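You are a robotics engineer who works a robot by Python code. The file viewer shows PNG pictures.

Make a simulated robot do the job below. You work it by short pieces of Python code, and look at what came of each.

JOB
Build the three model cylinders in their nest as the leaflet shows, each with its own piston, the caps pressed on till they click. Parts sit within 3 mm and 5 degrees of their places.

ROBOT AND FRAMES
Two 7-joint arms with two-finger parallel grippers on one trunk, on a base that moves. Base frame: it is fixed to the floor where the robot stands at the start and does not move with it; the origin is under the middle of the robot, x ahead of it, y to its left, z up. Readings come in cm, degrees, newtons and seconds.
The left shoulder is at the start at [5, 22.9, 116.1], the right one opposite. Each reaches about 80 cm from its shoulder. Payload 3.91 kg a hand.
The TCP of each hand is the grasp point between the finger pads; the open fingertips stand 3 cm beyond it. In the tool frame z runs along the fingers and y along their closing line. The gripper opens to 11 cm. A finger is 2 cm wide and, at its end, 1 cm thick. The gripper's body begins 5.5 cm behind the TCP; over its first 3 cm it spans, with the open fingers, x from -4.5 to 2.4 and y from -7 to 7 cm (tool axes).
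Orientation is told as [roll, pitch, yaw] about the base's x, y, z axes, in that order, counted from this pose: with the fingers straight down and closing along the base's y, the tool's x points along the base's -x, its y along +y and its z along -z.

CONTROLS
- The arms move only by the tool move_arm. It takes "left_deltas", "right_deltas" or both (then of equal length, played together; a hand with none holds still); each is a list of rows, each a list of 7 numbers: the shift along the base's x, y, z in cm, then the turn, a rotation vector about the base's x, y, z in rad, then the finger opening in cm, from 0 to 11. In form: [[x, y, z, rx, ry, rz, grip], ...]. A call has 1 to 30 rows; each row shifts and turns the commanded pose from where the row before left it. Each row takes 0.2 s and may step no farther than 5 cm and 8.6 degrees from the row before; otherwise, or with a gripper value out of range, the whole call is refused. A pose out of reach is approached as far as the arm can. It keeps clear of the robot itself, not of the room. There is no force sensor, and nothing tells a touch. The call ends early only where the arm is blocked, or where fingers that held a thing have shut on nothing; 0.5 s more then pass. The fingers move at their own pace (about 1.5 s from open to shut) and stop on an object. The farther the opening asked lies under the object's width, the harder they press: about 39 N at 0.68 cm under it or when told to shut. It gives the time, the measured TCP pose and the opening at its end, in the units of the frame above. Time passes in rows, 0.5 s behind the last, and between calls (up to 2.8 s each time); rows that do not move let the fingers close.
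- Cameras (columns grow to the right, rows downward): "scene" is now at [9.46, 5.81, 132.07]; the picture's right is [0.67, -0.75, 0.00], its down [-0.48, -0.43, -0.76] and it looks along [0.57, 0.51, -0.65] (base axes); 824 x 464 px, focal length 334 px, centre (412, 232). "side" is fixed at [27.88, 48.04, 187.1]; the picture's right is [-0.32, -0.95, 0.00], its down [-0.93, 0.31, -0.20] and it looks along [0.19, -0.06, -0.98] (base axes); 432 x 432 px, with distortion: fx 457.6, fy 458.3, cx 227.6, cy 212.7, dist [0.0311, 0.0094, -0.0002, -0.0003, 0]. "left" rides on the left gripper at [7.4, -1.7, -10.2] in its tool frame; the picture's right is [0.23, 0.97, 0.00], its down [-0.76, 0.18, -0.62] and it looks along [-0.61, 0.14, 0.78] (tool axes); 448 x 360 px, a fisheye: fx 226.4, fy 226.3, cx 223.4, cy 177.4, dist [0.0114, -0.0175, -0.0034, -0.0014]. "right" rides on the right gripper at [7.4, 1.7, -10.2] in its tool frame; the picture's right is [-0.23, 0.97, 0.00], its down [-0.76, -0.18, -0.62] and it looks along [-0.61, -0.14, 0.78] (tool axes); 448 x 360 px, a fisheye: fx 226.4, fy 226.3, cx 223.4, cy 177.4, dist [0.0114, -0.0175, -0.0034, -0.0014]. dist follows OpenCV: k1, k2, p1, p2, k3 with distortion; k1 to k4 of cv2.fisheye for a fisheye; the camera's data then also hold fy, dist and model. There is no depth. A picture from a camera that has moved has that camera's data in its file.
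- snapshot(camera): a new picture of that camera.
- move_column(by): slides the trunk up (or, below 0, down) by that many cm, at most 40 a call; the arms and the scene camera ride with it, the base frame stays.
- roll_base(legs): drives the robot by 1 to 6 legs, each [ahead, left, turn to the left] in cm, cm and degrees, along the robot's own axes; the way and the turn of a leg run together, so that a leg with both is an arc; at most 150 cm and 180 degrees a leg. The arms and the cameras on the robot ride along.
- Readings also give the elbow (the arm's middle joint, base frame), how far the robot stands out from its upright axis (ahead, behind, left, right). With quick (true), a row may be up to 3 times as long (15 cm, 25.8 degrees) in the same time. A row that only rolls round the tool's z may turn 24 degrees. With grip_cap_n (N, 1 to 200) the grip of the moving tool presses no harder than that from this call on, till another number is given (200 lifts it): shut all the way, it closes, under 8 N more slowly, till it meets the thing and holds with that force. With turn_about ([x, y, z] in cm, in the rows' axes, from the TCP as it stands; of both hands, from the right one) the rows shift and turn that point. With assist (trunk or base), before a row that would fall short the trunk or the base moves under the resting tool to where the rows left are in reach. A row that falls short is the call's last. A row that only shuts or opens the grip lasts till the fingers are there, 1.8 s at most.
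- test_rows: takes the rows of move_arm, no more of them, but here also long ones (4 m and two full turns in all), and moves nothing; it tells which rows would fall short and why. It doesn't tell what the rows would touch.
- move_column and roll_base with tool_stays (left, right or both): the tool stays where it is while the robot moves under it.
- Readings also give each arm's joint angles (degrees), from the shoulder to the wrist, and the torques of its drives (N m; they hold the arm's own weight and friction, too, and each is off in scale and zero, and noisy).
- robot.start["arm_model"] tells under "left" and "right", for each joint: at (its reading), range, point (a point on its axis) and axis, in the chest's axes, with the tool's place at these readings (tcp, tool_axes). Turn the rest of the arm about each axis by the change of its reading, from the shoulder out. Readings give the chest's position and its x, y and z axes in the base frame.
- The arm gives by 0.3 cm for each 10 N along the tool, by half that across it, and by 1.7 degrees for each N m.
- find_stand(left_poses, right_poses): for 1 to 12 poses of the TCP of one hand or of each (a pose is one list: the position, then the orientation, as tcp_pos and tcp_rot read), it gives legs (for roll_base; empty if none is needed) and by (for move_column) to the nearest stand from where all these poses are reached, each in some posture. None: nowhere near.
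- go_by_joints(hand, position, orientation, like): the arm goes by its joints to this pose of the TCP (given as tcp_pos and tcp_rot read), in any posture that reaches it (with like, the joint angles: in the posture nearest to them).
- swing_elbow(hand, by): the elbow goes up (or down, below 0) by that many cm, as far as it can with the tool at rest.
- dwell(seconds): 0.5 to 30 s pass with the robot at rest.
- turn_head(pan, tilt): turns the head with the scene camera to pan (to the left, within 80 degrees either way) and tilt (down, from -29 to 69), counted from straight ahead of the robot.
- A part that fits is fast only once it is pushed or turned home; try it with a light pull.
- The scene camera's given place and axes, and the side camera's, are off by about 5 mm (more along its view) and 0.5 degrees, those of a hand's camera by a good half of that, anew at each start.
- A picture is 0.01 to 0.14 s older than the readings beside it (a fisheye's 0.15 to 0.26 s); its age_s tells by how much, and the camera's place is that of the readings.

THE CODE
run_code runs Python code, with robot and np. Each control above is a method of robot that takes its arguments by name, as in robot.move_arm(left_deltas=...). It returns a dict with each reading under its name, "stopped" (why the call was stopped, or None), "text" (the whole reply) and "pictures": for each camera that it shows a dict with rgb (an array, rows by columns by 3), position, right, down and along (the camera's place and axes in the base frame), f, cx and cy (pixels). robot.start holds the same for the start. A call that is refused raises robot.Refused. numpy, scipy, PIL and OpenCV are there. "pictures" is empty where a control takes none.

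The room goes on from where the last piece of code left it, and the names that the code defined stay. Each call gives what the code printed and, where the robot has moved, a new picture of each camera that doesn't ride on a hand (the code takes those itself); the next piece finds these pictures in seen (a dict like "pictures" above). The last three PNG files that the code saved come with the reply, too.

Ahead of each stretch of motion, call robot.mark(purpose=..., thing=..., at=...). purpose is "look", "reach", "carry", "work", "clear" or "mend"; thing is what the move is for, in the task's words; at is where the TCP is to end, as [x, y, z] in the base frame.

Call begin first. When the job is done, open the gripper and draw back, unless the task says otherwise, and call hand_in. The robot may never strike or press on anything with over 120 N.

Request:
begin()

```text
The code runs in /workdir/runs/start0.
clock: 0.0
left_tcp_pos: [35.9, 39.58, 106.94]
left_tcp_rot: [0.0, -0.1, 0.1]
left_grip_width: 11.0
left_joint angles: [-9.6, 108.5, 17.1, 114.2, 109.5, -88.7, 28.3]
left_joint torques: [5.66, 10.3, 4.74, -1.97, -0.02, -0.04, 0.04]
left_elbow: [8.69, 52.08, 126.04]
right_tcp_pos: [41.43, 3.37, 111.31]
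right_tcp_rot: [0.0, 0.0, 0.0]
right_grip_width: 10.99
right_joint angles: [102.9, 7.8, -79.7, 86.5, -77.7, 102.5, -98.8]
right_joint torques: [14.65, 0.91, 6.31, -1.79, -0.07, -0.07, 0.01]
right_elbow: [35.18, -24.92, 123.31]
trunk travel left (down, up): [-38.1, 12.2]
robot x, y, heading: [0.14, -0.33, 0.0]
stands out: [46.0, 29.5, 59.1, 31.0]
chest position: [-0.01, 0.04, 116.03]
chest axes: [[1.0, 0.0, 0.0], [0.0, 1.0, 0.0], [0.0, 0.0, 1.0]]
head pan, tilt: [41.7, 40.5]
at 0 s; pictures: scene, side
```

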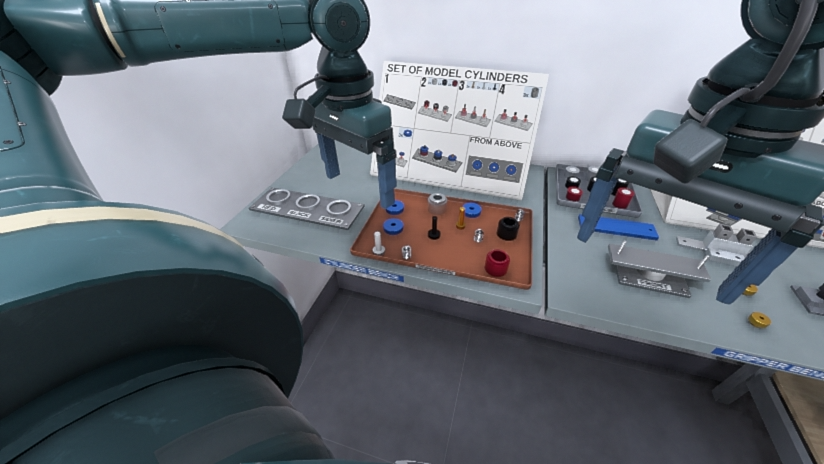

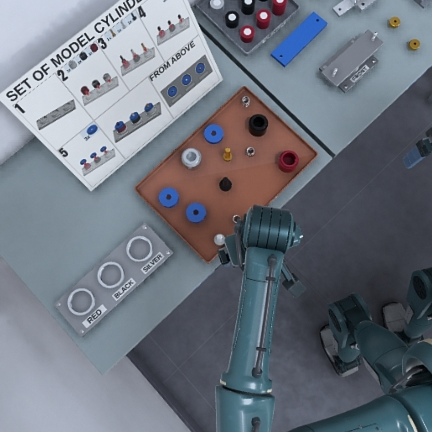

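```python
from PIL import Image
import cv2
print(robot.start.keys())
print(robot.start['arm_model'])
P={}
for c in ['scene','side','left','right']:
    r=robot.snapshot(camera=c)
    P[c]=r['pictures'][c]
    print(c,{k:v for k,v in P[c].items() if k!='rgb'},P[c]['rgb'].shape)
def crop(p,x0,y0,x1,y1,s,name):
    im=Image.fromarray(p['rgb'] if isinstance(p,dict) else p).crop((x0,y0,x1,y1)).resize((int((x1-x0)*s),int((y1-y0)*s)),Image.LANCZOS)
    im.save(name)
crop(P['scene'],360,50,560,210,6,'a.png')
crop(P['side'],0,0,230,200,5,'b.png')
crop(P['left'],0,0,448,360,2.5,'c.png')
```

```text
dict_keys(['stopped', 'text', 'clock', 'left_tcp_pos', 'left_tcp_rot', 'left_grip_width', 'left_joint angles', 'left_joint torques', 'left_elbow', 'right_tcp_pos', 'right_tcp_rot', 'right_grip_width', 'right_joint angles', 'right_joint torques', 'right_elbow', 'trunk travel left (down, up)', 'robot x, y, heading', 'stands out', 'chest position', 'chest axes', 'head pan, tilt', 'pictures', 'arm_model'])
{'left': {'at': [-9.61, 108.55, 17.09, 114.15, 109.47, -88.66, 28.27], 'range': [[-66.0, 170.0], [-23.0, 147.0], [-147.0, 147.0], [2.0, 144.0], [-164.0, 164.0], [-115.0, 115.0], [-172.0, 172.0]], 'point': [[5.0, 16.46, 0.0], [5.0, 22.9, 0.0], [5.49, 31.72, 2.92], [8.62, 52.1, 9.95], [17.98, 49.21, 10.4], [35.95, 39.56, 9.92], [35.95, 39.56, 4.42]], 'axis': [[0.0, -1.0, 0.0], [0.986, 0.0, -0.1669], [-0.0531, -0.9481, -0.3136], [0.1384, 0.304, -0.9425], [-0.8806, 0.4732, 0.0233], [-0.4733, -0.8809, 0.0], [-0.0001, 0.0, 1.0]], 'slides': [False, False, False, False, False, False, False], 'tcp': [35.95, 39.56, -9.08], 'tool_axes': [[-1.0, -0.0004, -0.0001], [-0.0004, 1.0, 0.0], [0.0001, 0.0, -1.0]]}, 'right': {'at': [102.93, 7.79, -79.73, 86.49, -77.68, 102.51, -98.75], 'range': [[-66.0, 170.0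], [-23.0, 147.0], [-147.0, 147.0], [2.0, 144.0], [-164.0, 164.0], [-115.0, 115.0], [-172.0, 172.0]], 'point': [[5.0, -16.46, 0.0], [5.0, -22.9, 0.0], [13.98, -24.16, 2.06], [35.12, -25.15, 7.28], [38.46, -16.28, 9.78], [41.5, 3.4, 14.2], [41.51, 3.4, 8.7]], 'axis': [[0.0, -1.0, 0.0], [0.2237, 0.0, -0.9746], [0.9657, -0.1355, 0.2217], [-0.2437, -0.1767, 0.9536], [0.149, 0.9648, 0.2168], [-0.9883, 0.1527, -0.0004], [0.0005, 0.0001, -1.0]], 'slides': [False, False, False, False, False, False, False], 'tcp': [41.51, 3.4, -4.8], 'tool_axes': [[-1.0, 0.0006, -0.0005], [0.0006, 1.0, 0.0001], [0.0005, 0.0001, -1.0]]}}
scene {'position': array([  9.46,   5.81, 132.07]), 'right': array([ 0.6652, -0.7467,  0.    ]), 'down': array([-0.4846, -0.4317, -0.7608]), 'along': array([ 0.5681,  0.5061, -0.649 ]), 'f': 334.3, 'cx': 412.0, 'cy': 232.0, 'age_s': 0.029} (464, 824, 3)
side {'position': array([ 27.88,  48.04, 187.1 ]), 'right': array([-0.3178, -0.9481,  0.    ]), 'down': array([-0.9291,  0.3115, -0.1994]), 'along': array([ 0.1891, -0.0634, -0.9799]), 'f': 457.6, 'cx': 227.6, 'cy': 212.7, 'fy': 458.3, 'dist': array([ 0.0311,  0.0094, -0.0002, -0.0003,  0.    ]), 'model': 'radial', 'age_s': 0.067} (432, 432, 3)
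left {'position': array([ 28.6 ,  37.79, 117.24]), 'right': array([-2.274e-01,  9.738e-01,  6.000e-04]), 'down': array([0.7627, 0.1777, 0.6219]), 'along': array([ 0.6055,  0.1418, -0.7831]), 'f': 226.4, 'cx': 223.4, 'cy': 177.4, 'fy': 226.3, 'dist': array([ 0.0114, -0.0175, -0.0034, -0.0014]), 'model': 'fisheye', 'age_s': 0.171} (360, 448, 3)
right {'position': array([ 34.1 ,   5.1 , 121.64]), 'right': array([2.277e-01, 9.737e-01, 3.000e-04]), 'down': array([ 0.7608, -0.1781,  0.624 ]), 'along': array([ 0.6077, -0.1418, -0.7814]), 'f': 226.4, 'cx': 223.4, 'cy': 177.4, 'fy': 226.3, 'dist': array([ 0.0114, -0.0175, -0.0034, -0.0014]), 'model': 'fisheye', 'age_s': 0.23} (360, 448, 3)
at 0 s; pictures: a.png, b.png, c.png
```

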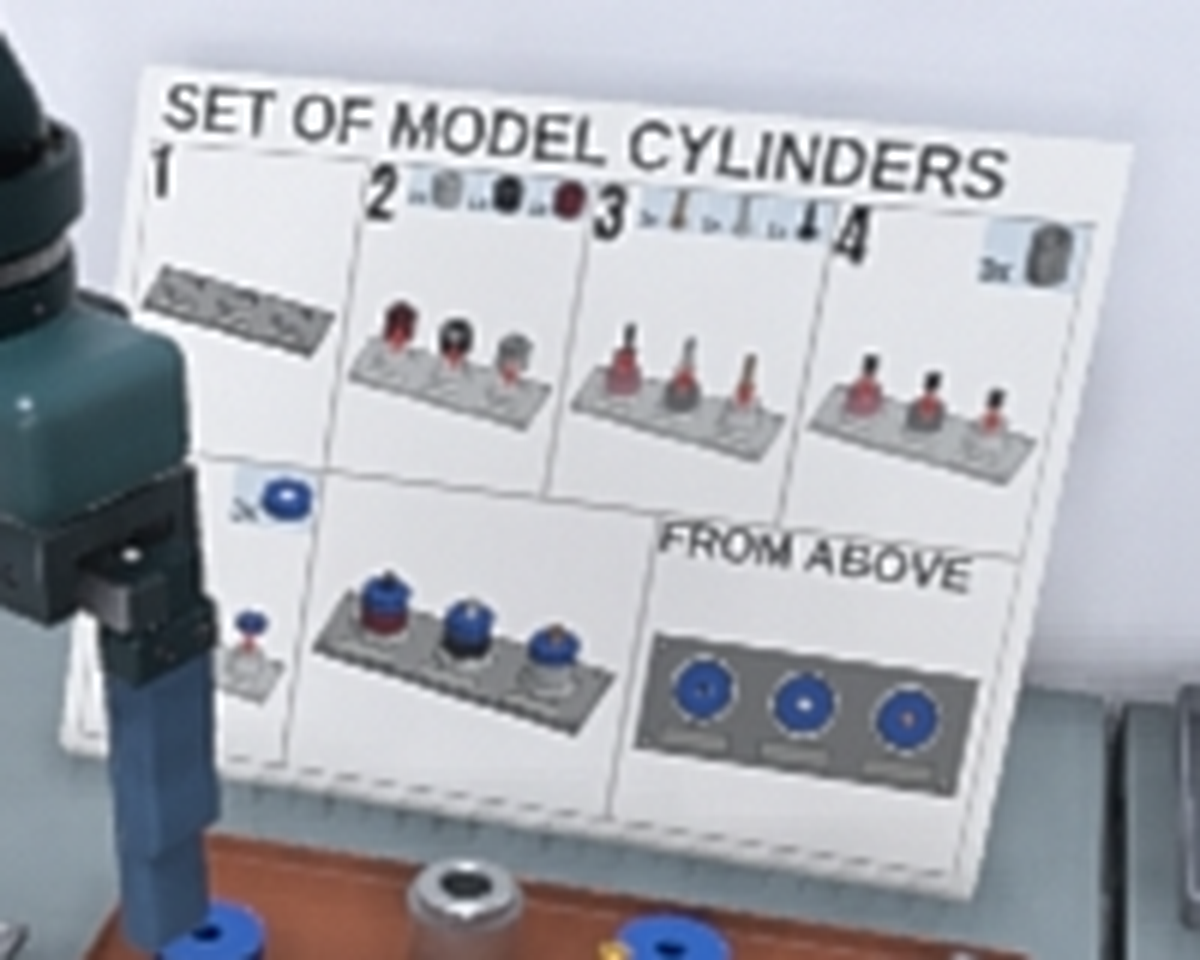

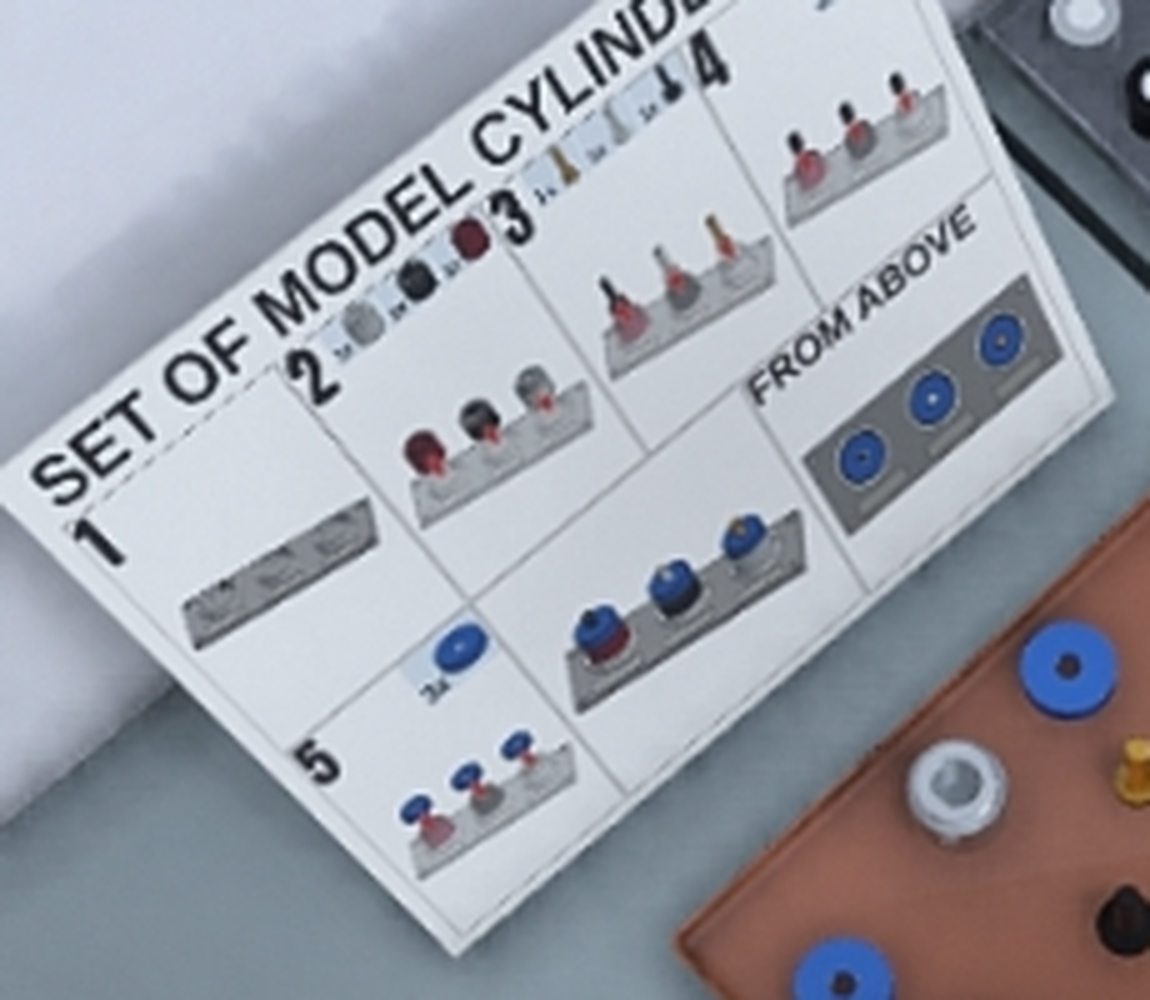

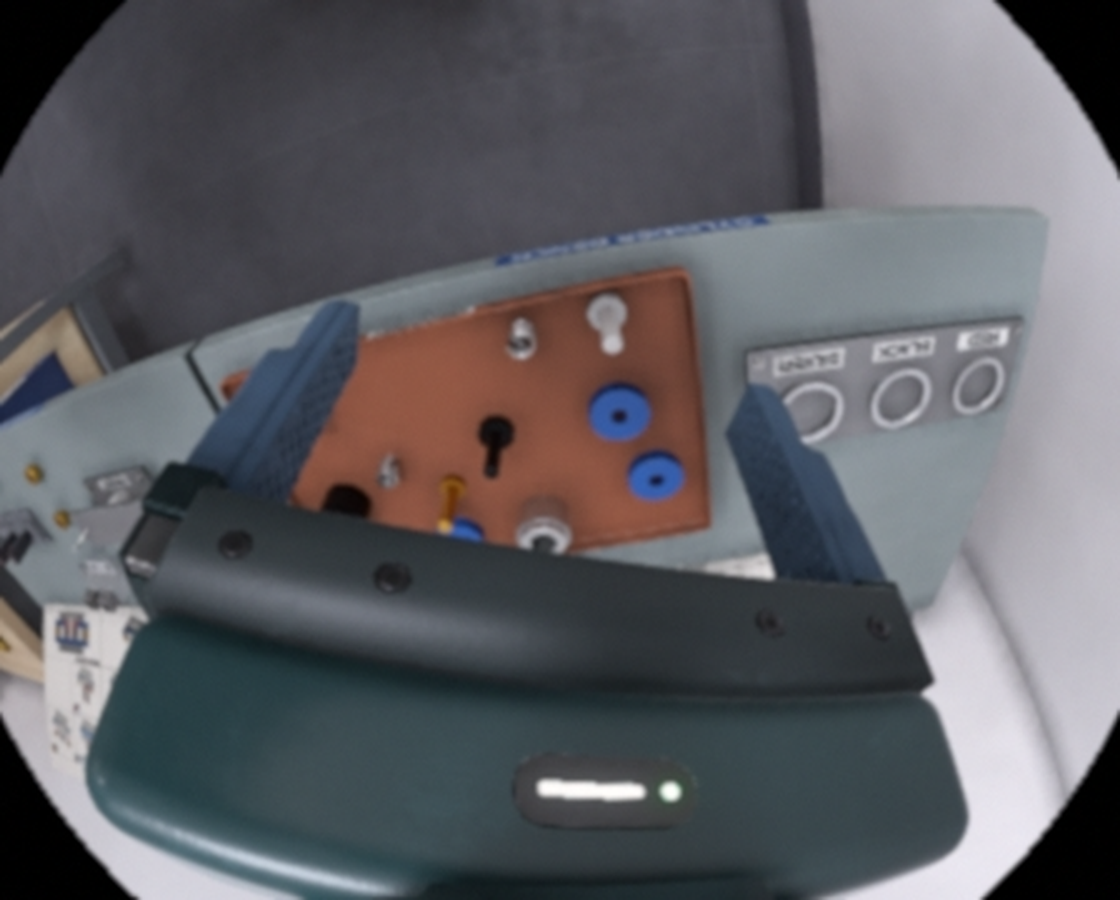

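```python
crop(P['scene'],345,180,545,300,7,'a.png')
crop(P['side'],125,75,325,275,6,'b.png')
crop(P['scene'],240,175,380,245,9,'c.png')
```

```text
at 0 s; pictures: a.png, b.png, c.png
```

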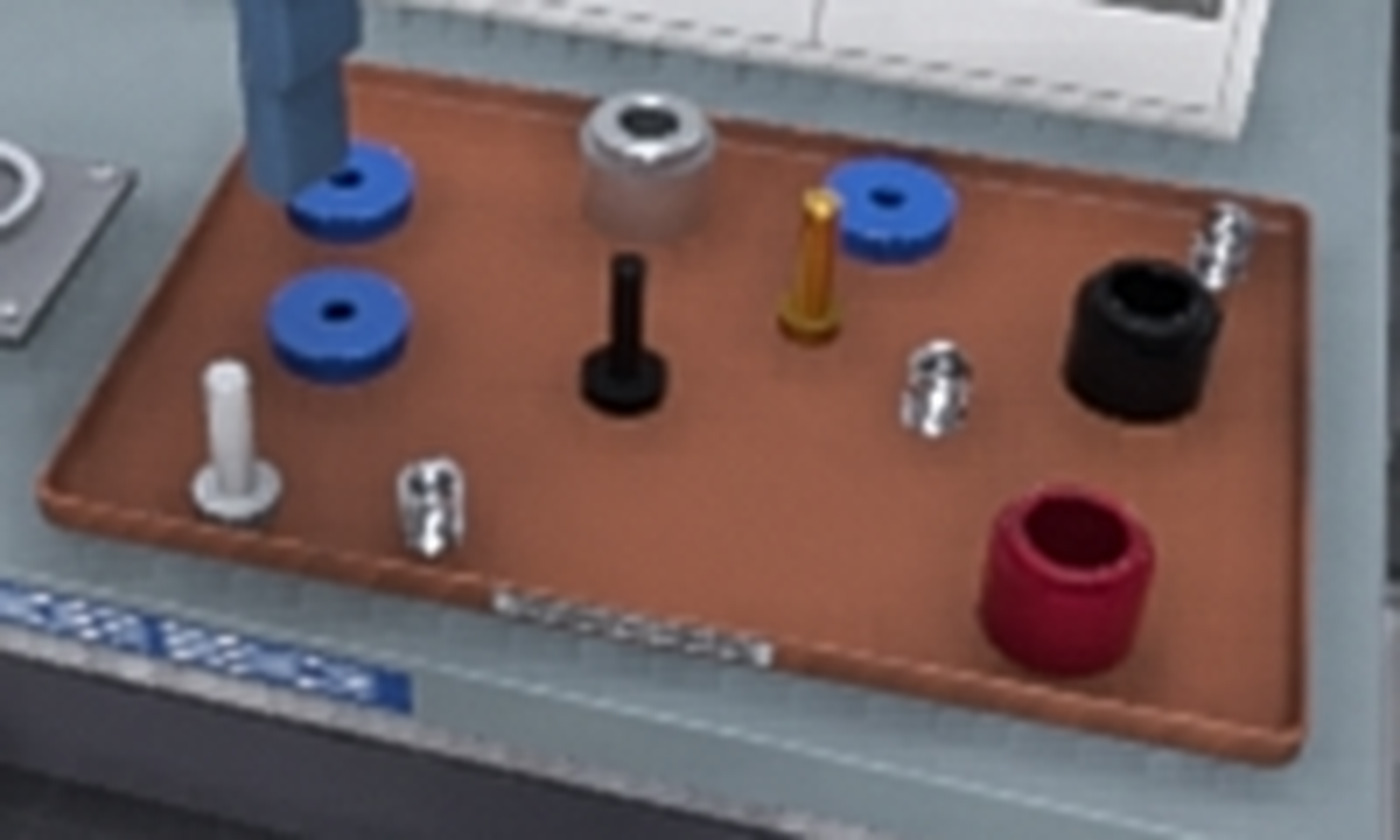

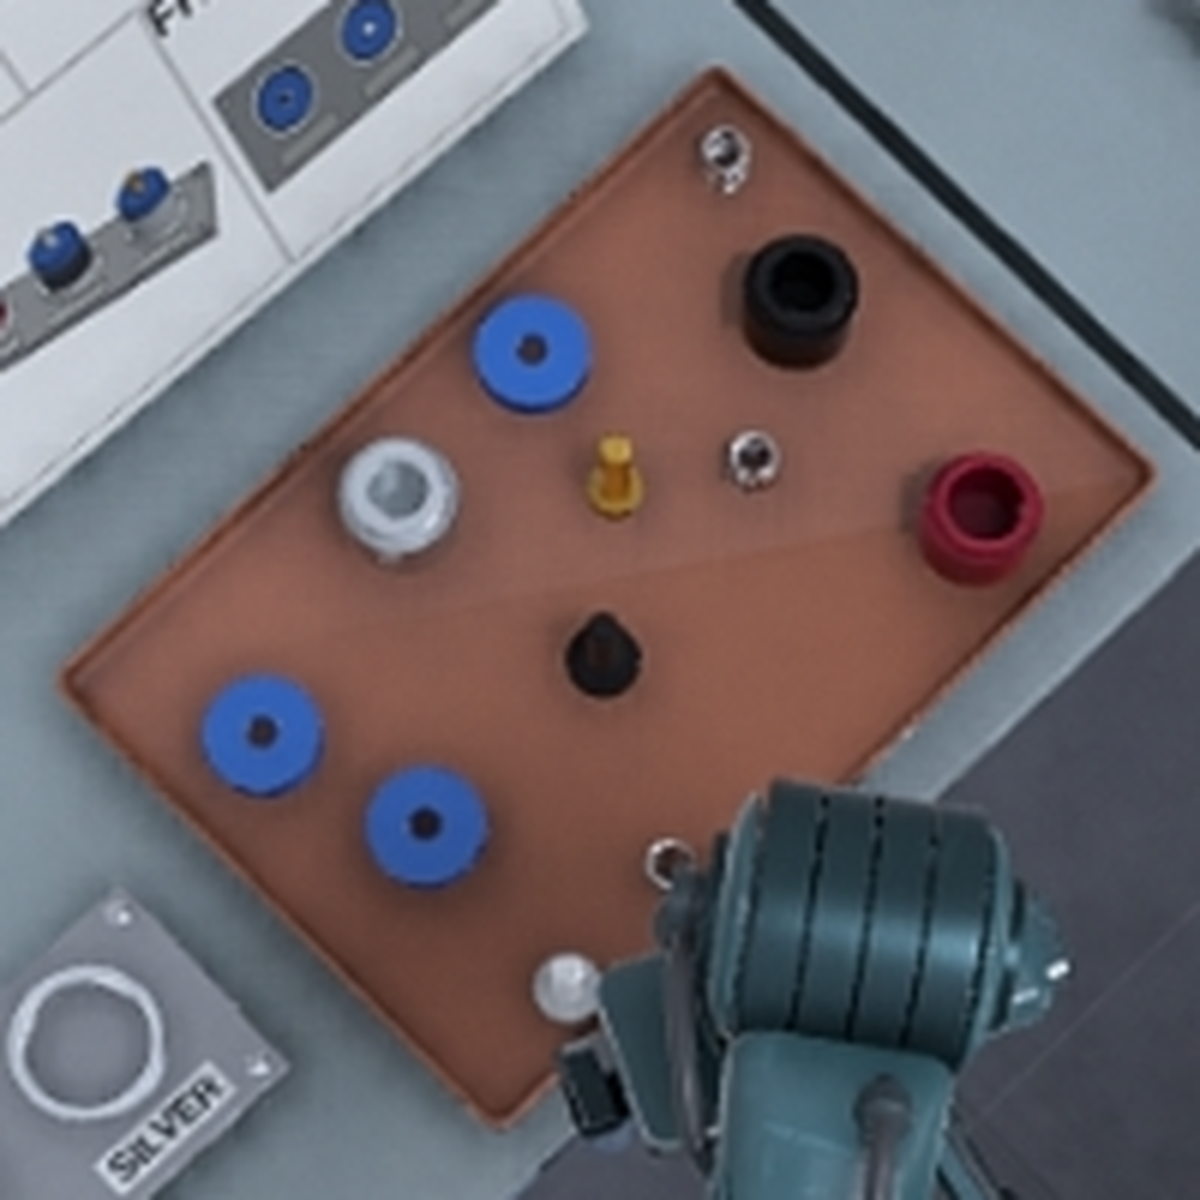

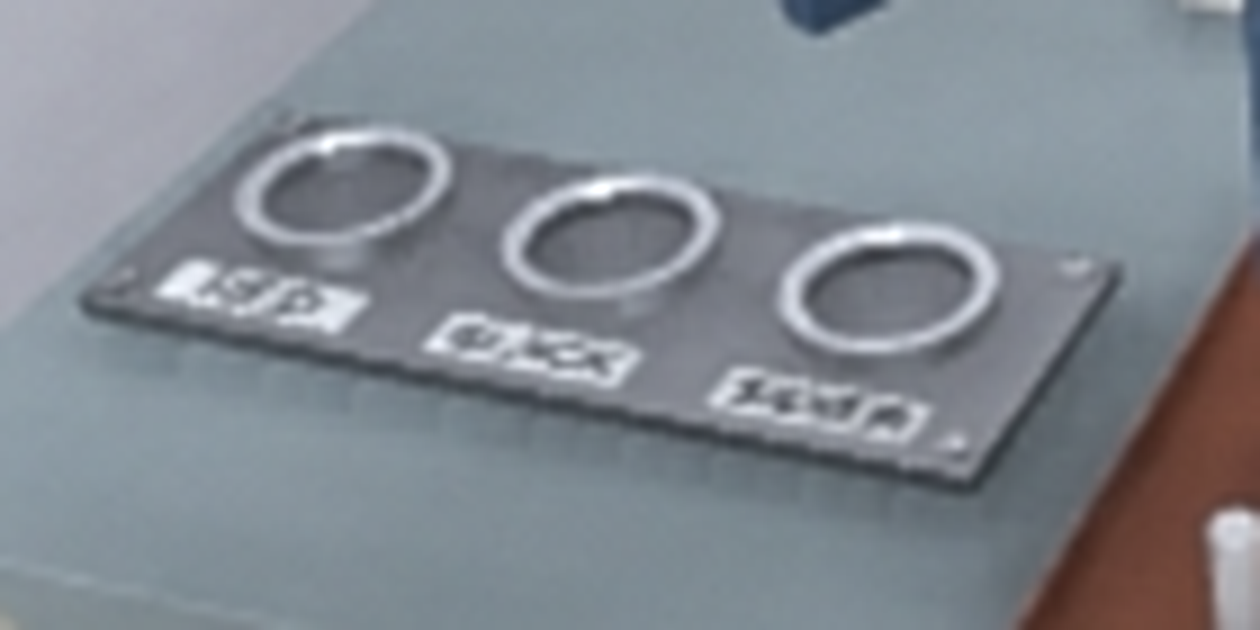

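```python
def axes(p): return np.array([p['right'],p['down'],p['along']])
def proj(p,X):
    X=np.atleast_2d(np.array(X,float)); c=(X-p['position'])@axes(p).T
    m=p.get('model'); fy=p.get('fy',p['f'])
    if m=='fisheye':
        r=np.hypot(c[:,0],c[:,1]); th=np.arctan2(r,c[:,2]); k=p['dist']
        td=th*(1+k[0]*th**2+k[1]*th**4+k[2]*th**6+k[3]*th**8)
        s=td/np.maximum(r,1e-9); x=c[:,0]*s; y=c[:,1]*s
    else:
        x=c[:,0]/c[:,2]; y=c[:,1]/c[:,2]
        if m=='radial':
            k=p['dist']; r2=x*x+y*y; f=1+k[0]*r2+k[1]*r2**2+k[4]*r2**3
            x,y=x*f+2*k[2]*x*y+k[3]*(r2+2*x*x), y*f+k[2]*(r2+2*y*y)+2*k[3]*x*y
    return np.stack([p['f']*x+p['cx'],fy*y+p['cy']],1)
def ray(p,uv):
    m=p.get('model'); fy=p.get('fy',p['f'])
    x=(uv[0]-p['cx'])/p['f']; y=(uv[1]-p['cy'])/fy
    if m=='fisheye':
        td=np.hypot(x,y); th=td; k=p['dist']
        for i in range(30): th=td/(1+k[0]*th**2+k[1]*th**4+k[2]*th**6+k[3]*th**8)
        d=np.array([np.sin(th)*x/td,np.sin(th)*y/td,np.cos(th)])
    else:
        if m=='radial':
            K=np.array([[p['f'],0,p['cx']],[0,fy,p['cy']],[0,0,1]])
            x,y=cv2.undistortPoints(np.array([[uv]],float),K,p['dist'])[0,0]
        d=np.array([x,y,1.]); d/=np.linalg.norm(d)
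    return d@axes(p)
def onz(p,uv,z):
    d=ray(p,uv); return p['position']+d*(z-p['position'][2])/d[2]
def tri(obs):
    A=np.zeros((3,3)); b=np.zeros(3)
    for p,uv in obs:
        d=ray(p,uv); M=np.eye(3)-np.outer(d,d); A+=M; b+=M@p['position']
    X=np.linalg.solve(A,b)
    return X,[np.round(proj(p,X)[0]-uv,1) for p,uv in obs]
def snap(c,n=8):
    ps=[robot.snapshot(camera=c)['pictures'][c] for i in range(n)]
    p=dict(ps[-1]); a=np.stack([q['rgb'].astype(float) for q in ps]); p['f32']=a.mean(0); p['rgb']=np.clip(p['f32']+.5,0,255).astype(np.uint8); p['sd']=a.std(0).mean()
    return p
np.set_printoptions(precision=2,suppress=True,linewidth=160)
P0={c:snap(c) for c in ['scene','side','left','right']}
print({c:P0[c]['sd'] for c in P0})
print(robot.snapshot(camera='side')['text'])
crop(P0['side'],45,210,185,350,8,'a.png')
crop(P0['left'],110,95,300,235,7,'b.png')
crop(P0['left'],280,100,430,200,8,'c.png')
```

```text
{'scene': np.float64(0.6906897755599877), 'side': np.float64(0.6910501972748685), 'left': np.float64(3.5459108559812735), 'right': np.float64(3.4693134944997217)}
taken
at 0 s; pictures: a.png, b.png, c.png
```

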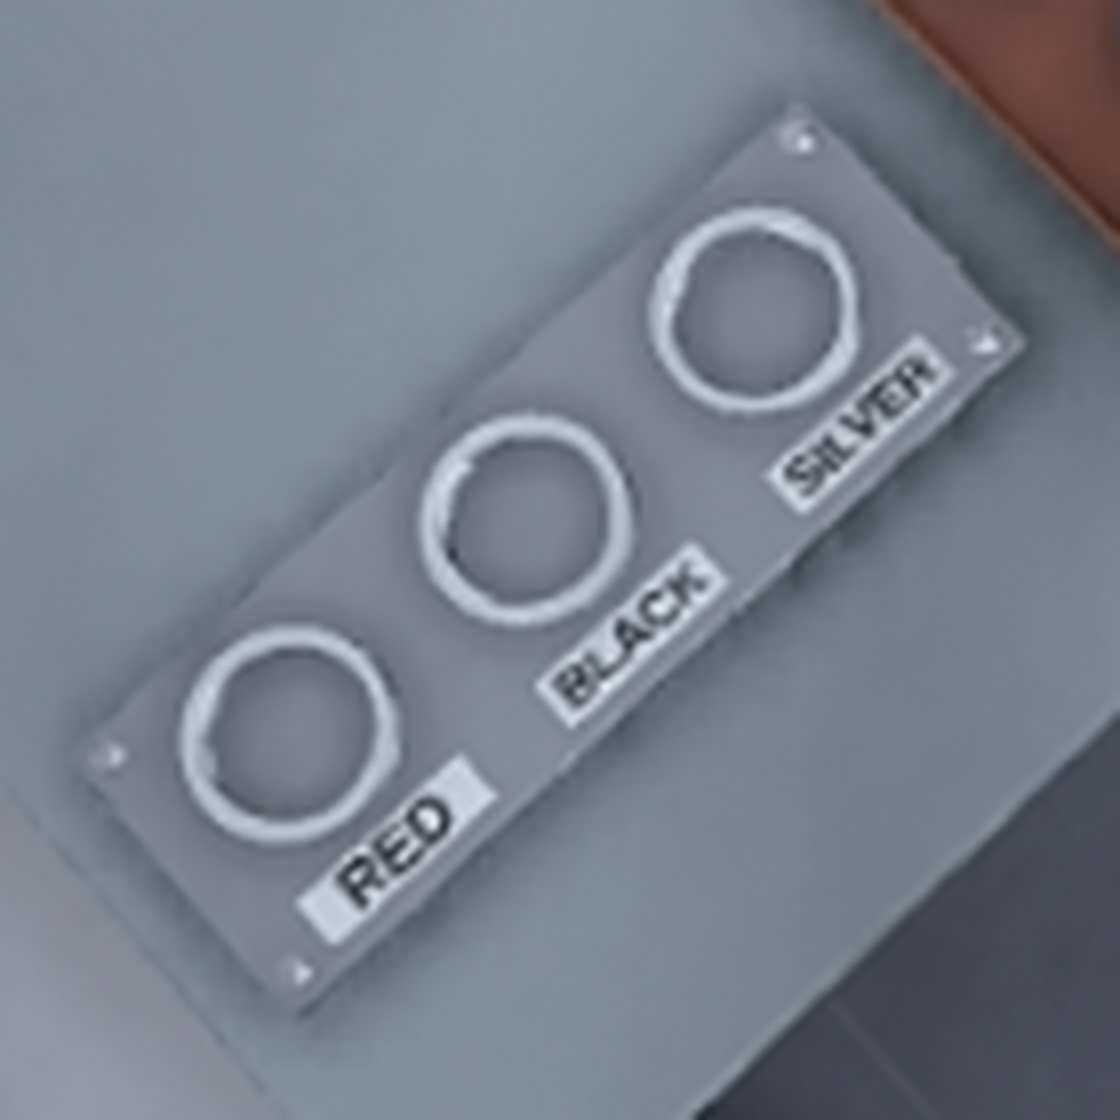

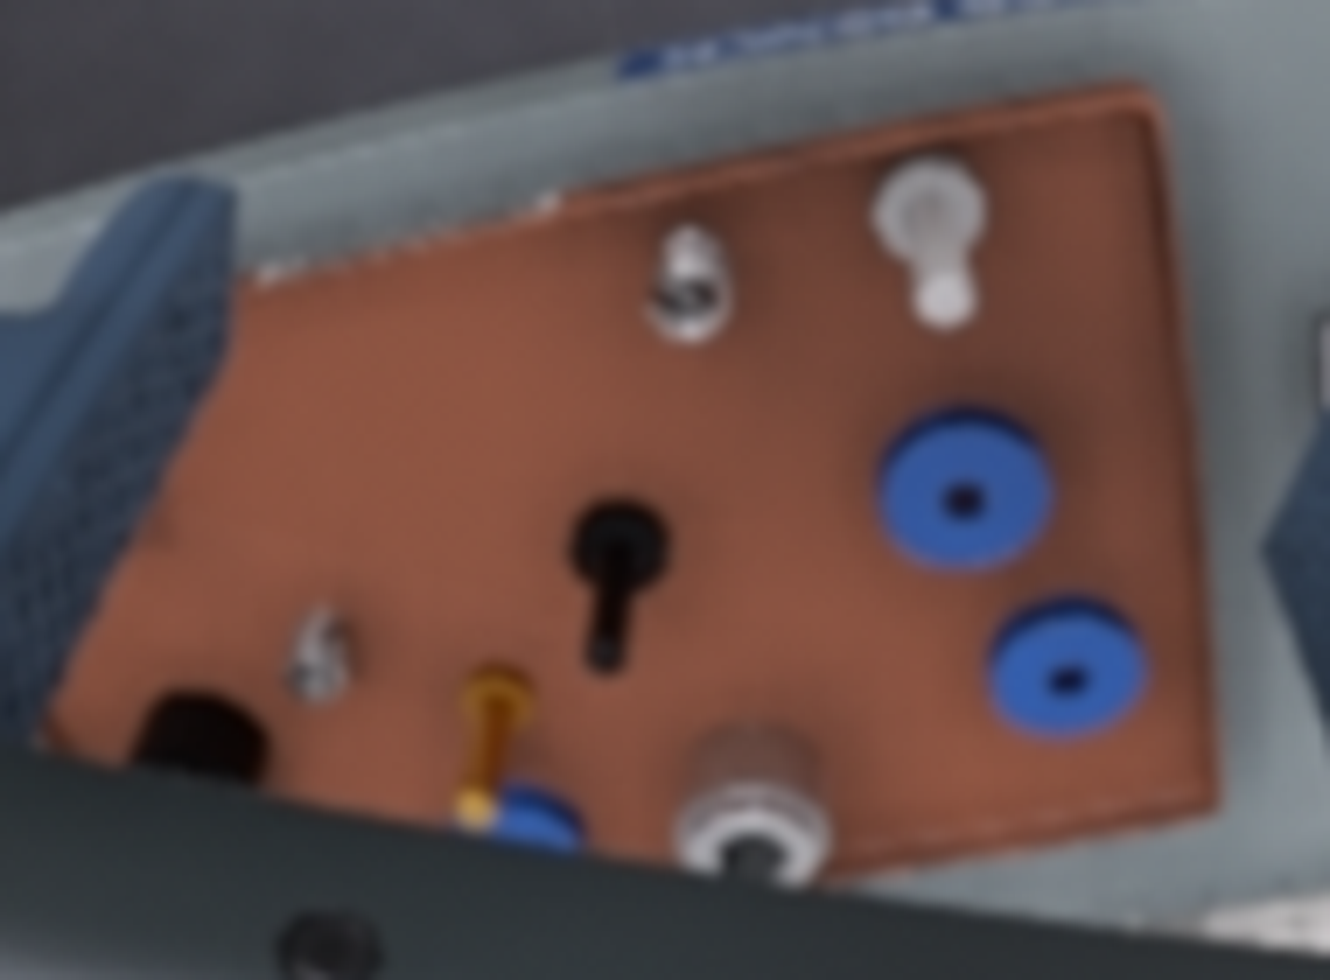

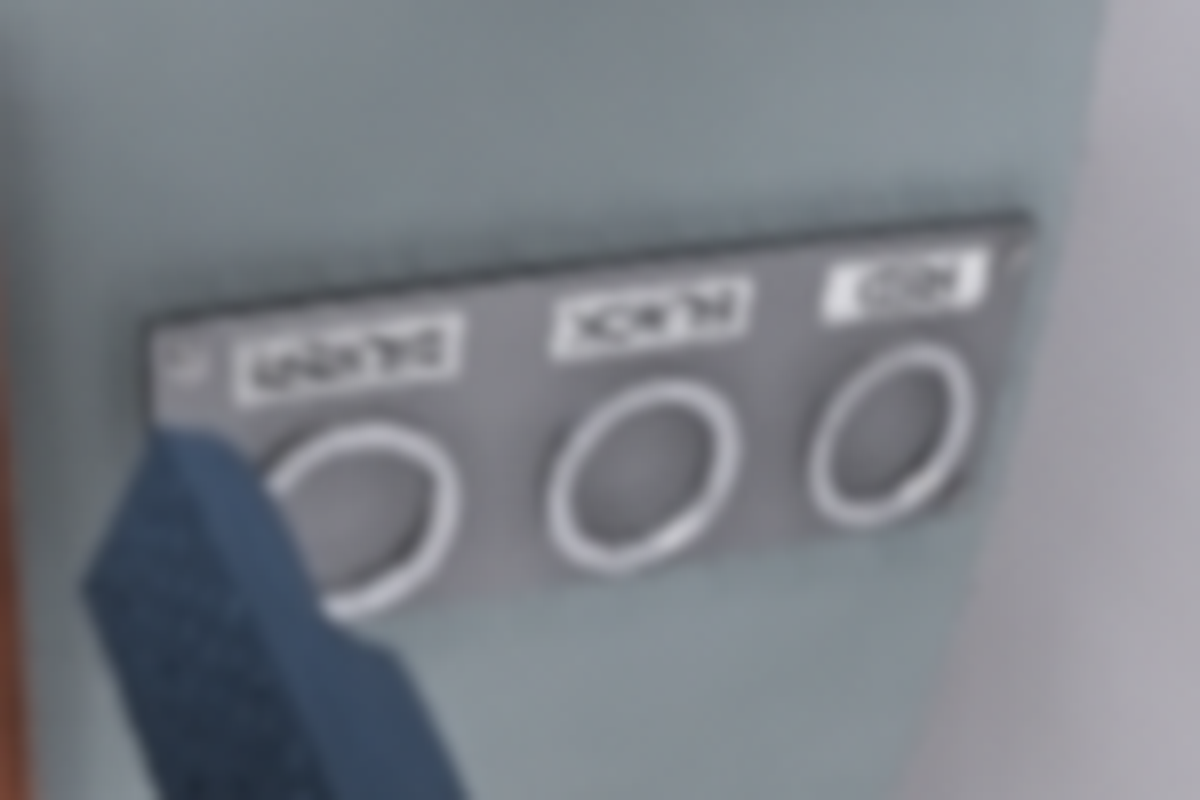

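```python
S1=lambda x,y:(P0['scene'],np.array([345+x/7,180+y/7]))
S2=lambda x,y:(P0['scene'],np.array([240+x/9,175+y/9]))
D1=lambda x,y:(P0['side'],np.array([125+x/6,75+y/6]))
D2=lambda x,y:(P0['side'],np.array([45+x/8,210+y/8]))
L1=lambda x,y:(P0['left'],np.array([110+x/7,95+y/7]))
L2=lambda x,y:(P0['left'],np.array([280+x/8,100+y/8]))
O={
'ringR':[S2(344,187),D2(290,734),L2(891,435)],
'ringB':[S2(611,237),D2(526,520),L2(644,476)],
'ringS':[S2(889,289),D2(755,310),L2(352,523)],
'cap1':[S1(340,312),D1(426,824),L1(964,499)],
'cap2':[S1(346,179),D1(262,733),L1(1067,679)],
'cap3':[S1(888,198),D1(532,350)],
'pWtop':[S1(226,376),D1(567,972),L1(944,299)],
'pBtop':[S1(628,264),D1(603,626),L1(605,655)],
'pGtop':[S1(821,201),D1(616,449),L1(475,808)],
'pWbase':[S1(236,484),D1(568,987),L1(930,215)],
'pBbase':[S1(624,373),D1(603,658),L1(620,549)],
'pGbase':[S1(810,313),D1(615,489),L1(498,700)],
'sp1':[S1(431,478),D1(672,862),L1(688,303)],
'sp2':[S1(941,361),D1(753,456),L1(318,675)],
'sp3':[S1(1229,218),D1(726,150)],
'bS':[S1(648,121),D1(398,488),L1(752,858)],
'bB':[S1(1150,290),D1(802,283)],
'bR':[S1(1075,528),D1(985,502)],
'trayc1':[S1(42,492),D1(500,1125),L1(1155,88)],
'trayc2':[S1(1300,748),D1(1155,470)],
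'trayc3':[S1(1308,205),D1(718,66)],
'plate1':[S2(975,480),D2(1025,343),L2(150,330)],
'plate2':[S2(80,300),D2(297,1015),L2(1035,225)],
}
X0={}
for k,o in O.items():
    X,res=tri(o); X0[k]=X; print(k,X,*res)
crop(P0['right'],0,0,448,360,2.5,'a.png')
```

```text
ringR [39.73 78.19 83.57] [0.9 0.9] [ 0.2 -3. ] [ 3.1 -1.5]
ringB [43.21 70.35 83.74] [0.7 0.7] [ 0.6 -2.8] [ 3.3 -1.4]
ringS [46.67 62.57 83.93] [0.6 0.5] [ 1.  -2.3] [ 3.2 -1.1]
cap1 [50.35 47.83 84.33] [-0.1  0.2] [ 1.3 -1.6] [ 2.5 -0.6]
cap2 [55.75 52.68 84.28] [0.2 0.4] [ 1.5 -1.6] [ 2.8 -0.2]
cap3 [67.15 38.26 84.3 ] [-0.9  0.3] [ 0.4 -0.9]
pWtop [42.68 44.68 88.45] [ 0.  -0.2] [ 1.1 -1.9] [ 2.9 -1.7]
pBtop [54.36 39.39 88.33] [-0.1  0.2] [ 1.1 -0.7] [1.7 0.3]
pGtop [60.68 36.76 88.43] [-0.2  0.5] [ 1.1 -0.5] [1.4 0.7]
pWbase [42.76 44.72 84.15] [ 0.2 -0.3] [ 1.  -1.8] [ 2.5 -1.7]
pBbase [54.37 39.39 83.99] [-0.4  0.2] [ 1.2 -1. ] [ 1.5 -0. ]
pGbase [60.7  36.77 83.96] [-0.5  0.3] [ 1.2 -0.9] [1.3 0.2]
sp1 [45.7  39.61 85.52] [-0.2 -0.2] [ 0.9 -1.2] [ 1.7 -1. ]
sp2 [59.83 31.52 85.35] [-0.9  0.6] [ 0.7 -0.7] [0.4 0.6]
sp3 [72.19 28.43 85.53] [-1.1  0.3] [ 0.6 -1. ]
bS [62.45 44.89 86.85] [0.  0.4] [ 1.4 -0.9] [2.  0.2]
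bB [65.38 27.75 86.93] [-0.9  0.2] [ 0.4 -0.8]
bR [54.8  24.08 86.85] [-0.8  0.2] [ 0.3 -0.6]
trayc1 [38.63 48.82 83.99] [-0.1  0.3] [ 0.8 -1.7] [ 2.3 -0.8]
trayc2 [54.74 16.53 83.61] [-0.6  0.1] [ 0.2 -0.5]
trayc3 [76.22 27.33 84.37] [-1.1  0.3] [ 0.6 -1. ]
plate1 [43.54 55.64 83.08] [0.  0.4] [ 1.1 -2.6] [ 3.1 -1.4]
plate2 [32.56 80.32 82.52] [0.9 0.9] [-0.3 -3.4] [ 2.8 -2.1]
at 0 s; pictures: a.png
```

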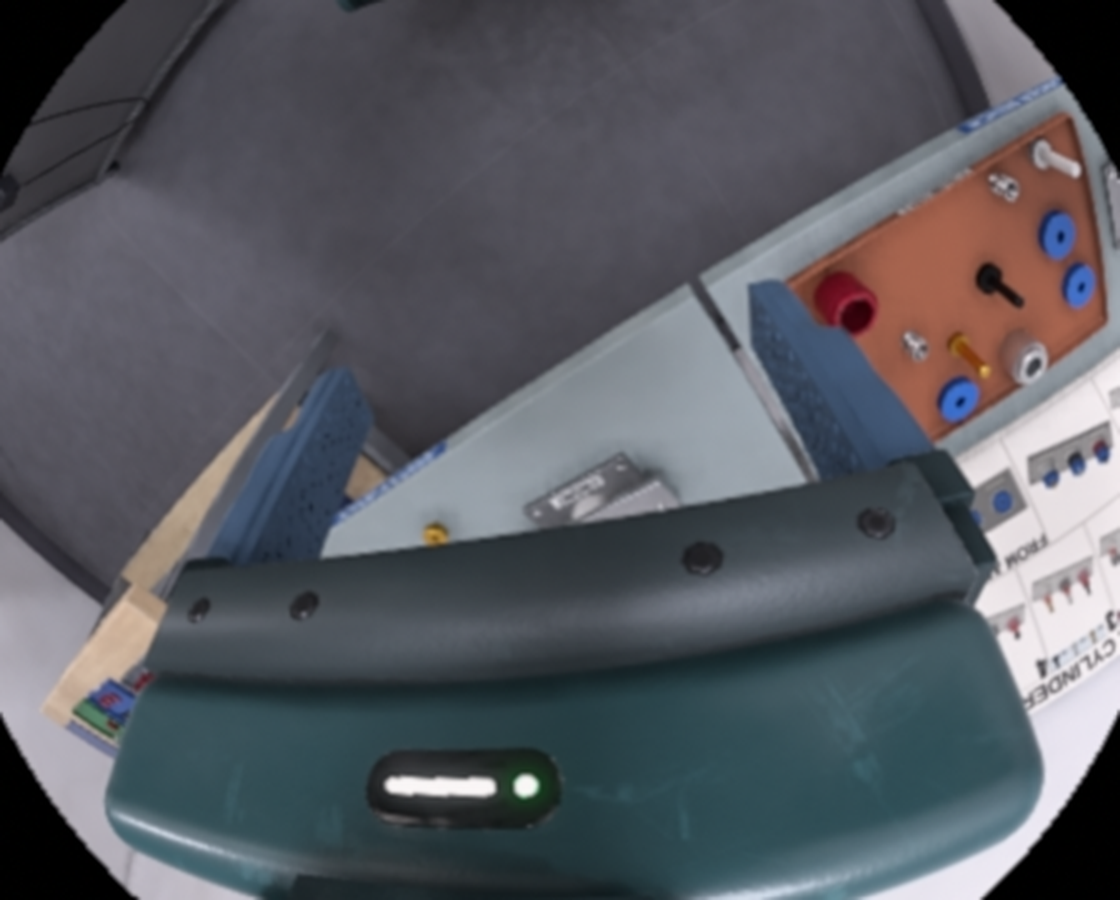

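```python
sc=P0['scene']; sd=P0['side']; lf=P0['left']
e1=onz(sd,(104,374),82.6); e2=onz(sd,(432,66),82.6); e3=onz(sd,(0,250),82.6)
print('bench',e1,e2,e3)
u=(e1-e2); u[2]=0; u/=np.linalg.norm(u); n=np.array([u[1],-u[0],0]); print(u,n,np.degrees(np.arctan2(n[1],n[0])))
nu=lambda X:np.array([X@n,X@u,X[2]])
for k in X0: print(k,nu(X0[k]))
print('edge',nu(e1),nu(e2),nu(e3))
print('wall floor',nu(onz(sc,(338,289),0)),nu(onz(sc,(303,343),0)),nu(onz(sc,(700,383),0)),nu(onz(lf,(800/2.5,200/2.5),0)),nu(onz(lf,(782/2.5,10/2.5),0)))
for nm,a,b in [('leaf BR',(360+972/6,50+900/6),(1112/5,402/5)),('leaf BL',(360+62/6,50+745/6),(456/5,955/5)),('leaf TL',(360+145/6,50+68/6),(-2,96))]:
    X,r=tri([(sc,np.array(a)),(sd,np.array(b))]); print(nm,nu(X),r)
print('wheels',onz(sd,(325,320),15),onz(sd,(410,272),25))
poses=[list(X0[k][:2])+[87,0,0,25] for k in ['ringR','ringS','sp3','bR','pWtop','cap2']]+[list(X0[k][:2])+[98,0,0,25] for k in ['ringR','sp3','bR','pWtop']]
print(robot.find_stand(left_poses=poses)['text'])
crop(P0['side'],0,0,432,432,2.5,'a.png')
crop(P0['scene'],0,0,824,464,1.8,'b.png')
```

```text
bench [22.84 77.9  82.6 ] [ 66.97 -18.25  82.6 ] [56.29 93.07 82.6 ]
[-0.42  0.91  0.  ] [0.91 0.42 0.  ] 24.65201636630913
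ringR [68.72 54.49 83.57]
ringB [68.62 45.92 83.74]
ringS [68.52 37.4  83.93]
cap1 [65.71 22.47 84.33]
cap2 [72.64 24.62 84.28]
cap3 [76.99  6.77 84.3 ]
pWtop [57.42 22.81 88.45]
pBtop [65.84 13.13 88.33]
pGtop [70.48  8.1  88.43]
pWbase [57.51 22.81 84.15]
pBbase [65.85 13.12 83.99]
pGbase [70.51  8.1  83.96]
sp1 [58.06 16.94 85.52]
sp2 [67.52  3.69 85.35]
sp3 [77.46 -4.28 85.53]
bS [75.48 14.75 86.85]
bB [71.   -2.05 86.93]
bR [59.85 -0.97 86.85]
trayc1 [55.47 28.26 83.99]
trayc2 [56.65 -7.81 83.61]
trayc3 [80.67 -6.95 84.37]
plate1 [62.77 32.41 83.08]
plate2 [63.1  59.42 82.52]
edge [53.26 61.27 82.6 ] [ 53.26 -44.52  82.6 ] [89.98 61.11 82.6 ]
wall floor [105.44  69.55   0.  ] [73.4  70.41  0.  ] [104.11 -90.02   0.  ] [77.28 68.78  0.  ] [34.94 68.78  0.  ]
leaf BR [86.01 -4.59 82.97] [array([-1.4,  0.4]), array([ 0.7, -1.3])]
leaf BL [86.53 37.05 83.02] [array([-0.8,  0.2]), array([ 0.3, -0.9])]
leaf TL [101.27  36.75 108.99] [array([-0.1,  0.1]), array([ 0.1, -0.2])]
wheels [11.91 15.86 15.  ] [ 18.77 -16.32  25.  ]
legs: [[7.5, 15.0, 0.0], [0.0, 0.0, -30.0]]
by: 0.0
at 0 s; pictures: scene, side, a.png, b.png
```

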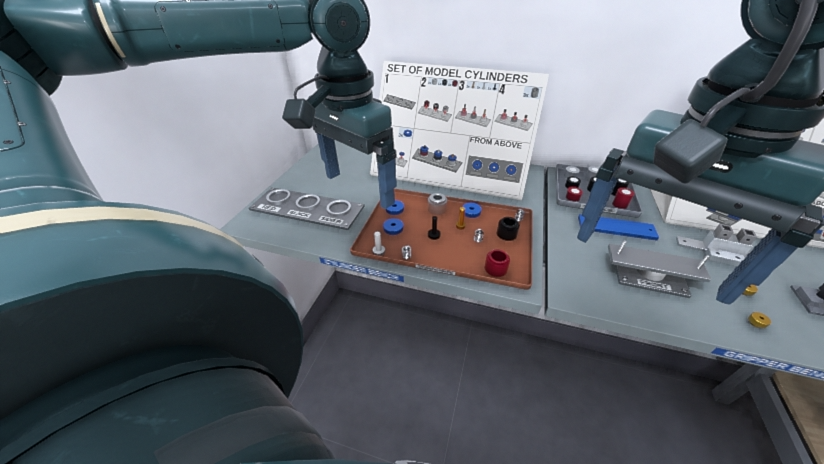

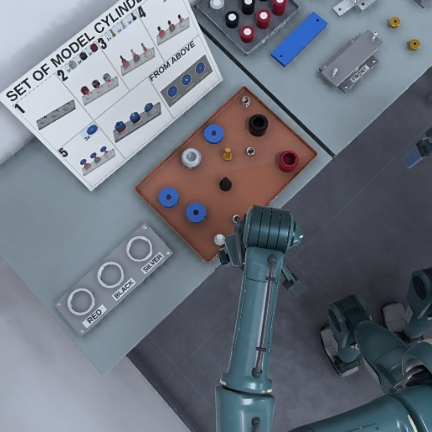

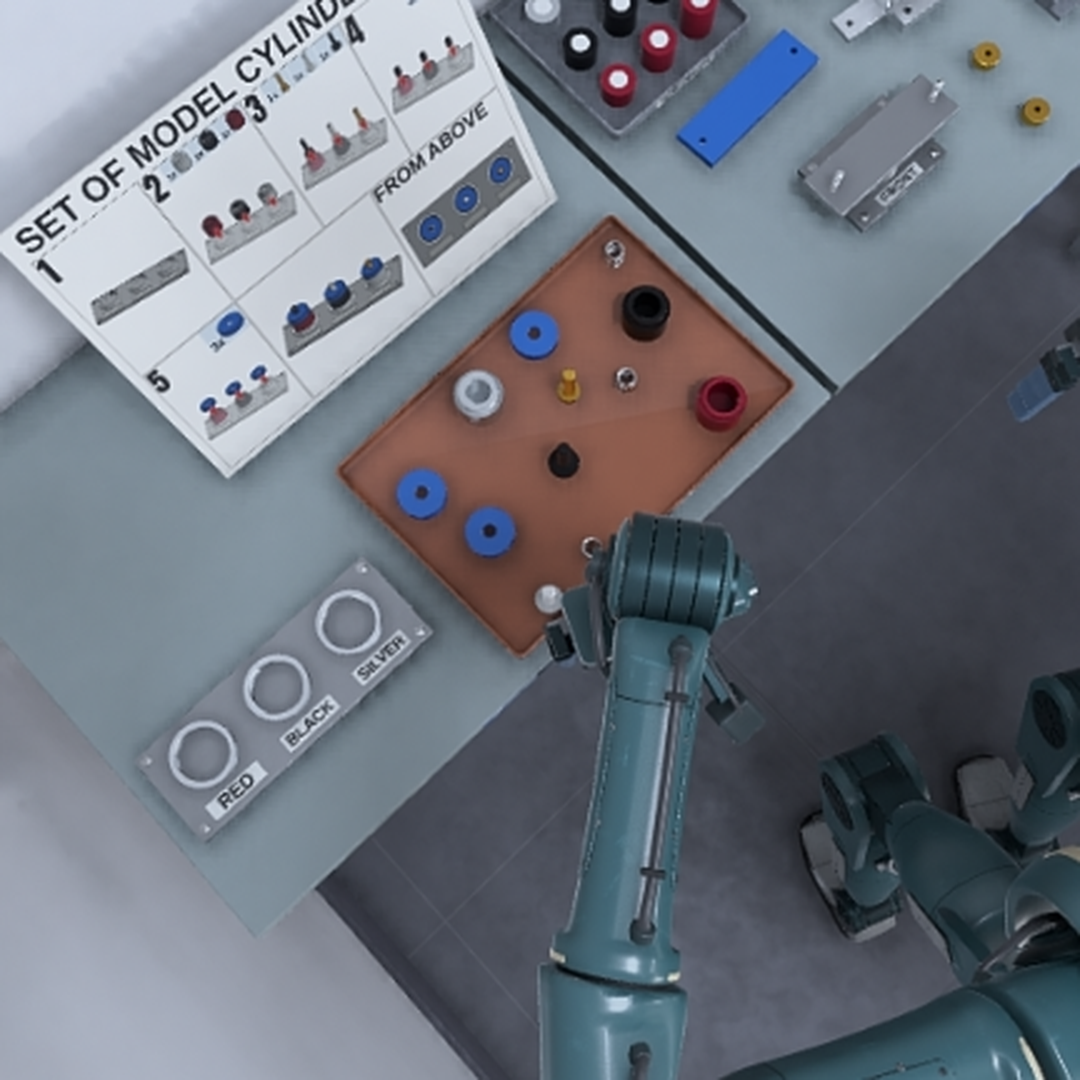

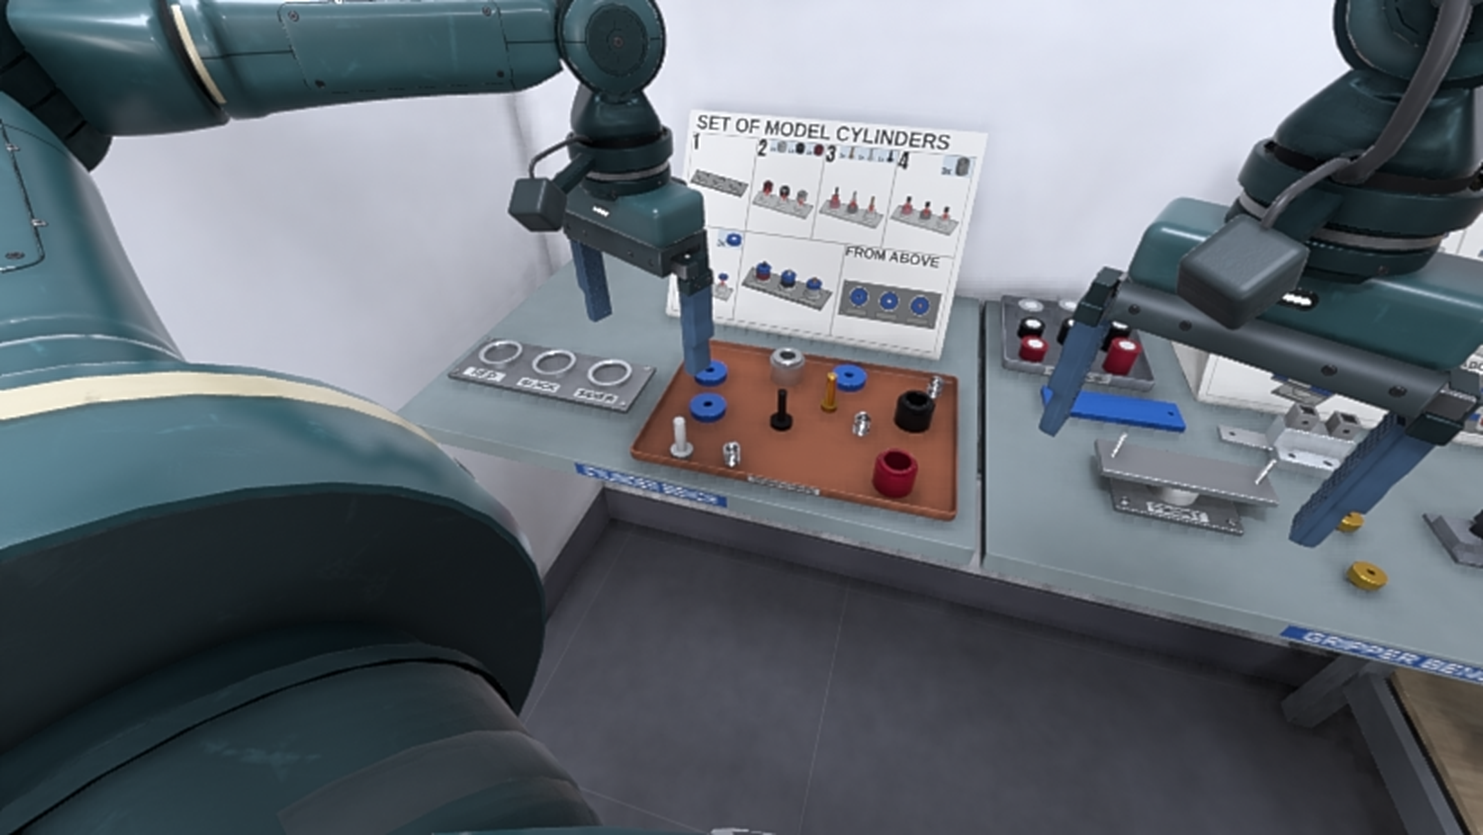

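```python
print(robot.test_rows(right_deltas=[[-14.2,-9.6,0,0,0,0,11]])['text'])
cur=np.array(robot.start['left_tcp_pos']); sh=np.array([14.2,9.6,0])
rows=[];first=True
for k,z in [('bS',88),('ringR',95),('ringR',87),('sp3',95),('sp3',86),('bR',88),('pWtop',97),('pWtop',87)]:
    t=np.array([*X0[k][:2],z])-sh
    rows.append([*(t-cur),0,0,np.radians(25) if first else 0,11]); cur=t; first=False
print(robot.test_rows(left_deltas=rows)['text'])
```

```text
every row is in reach
every row is in reach
at 0 s; pictures: scene, side
```

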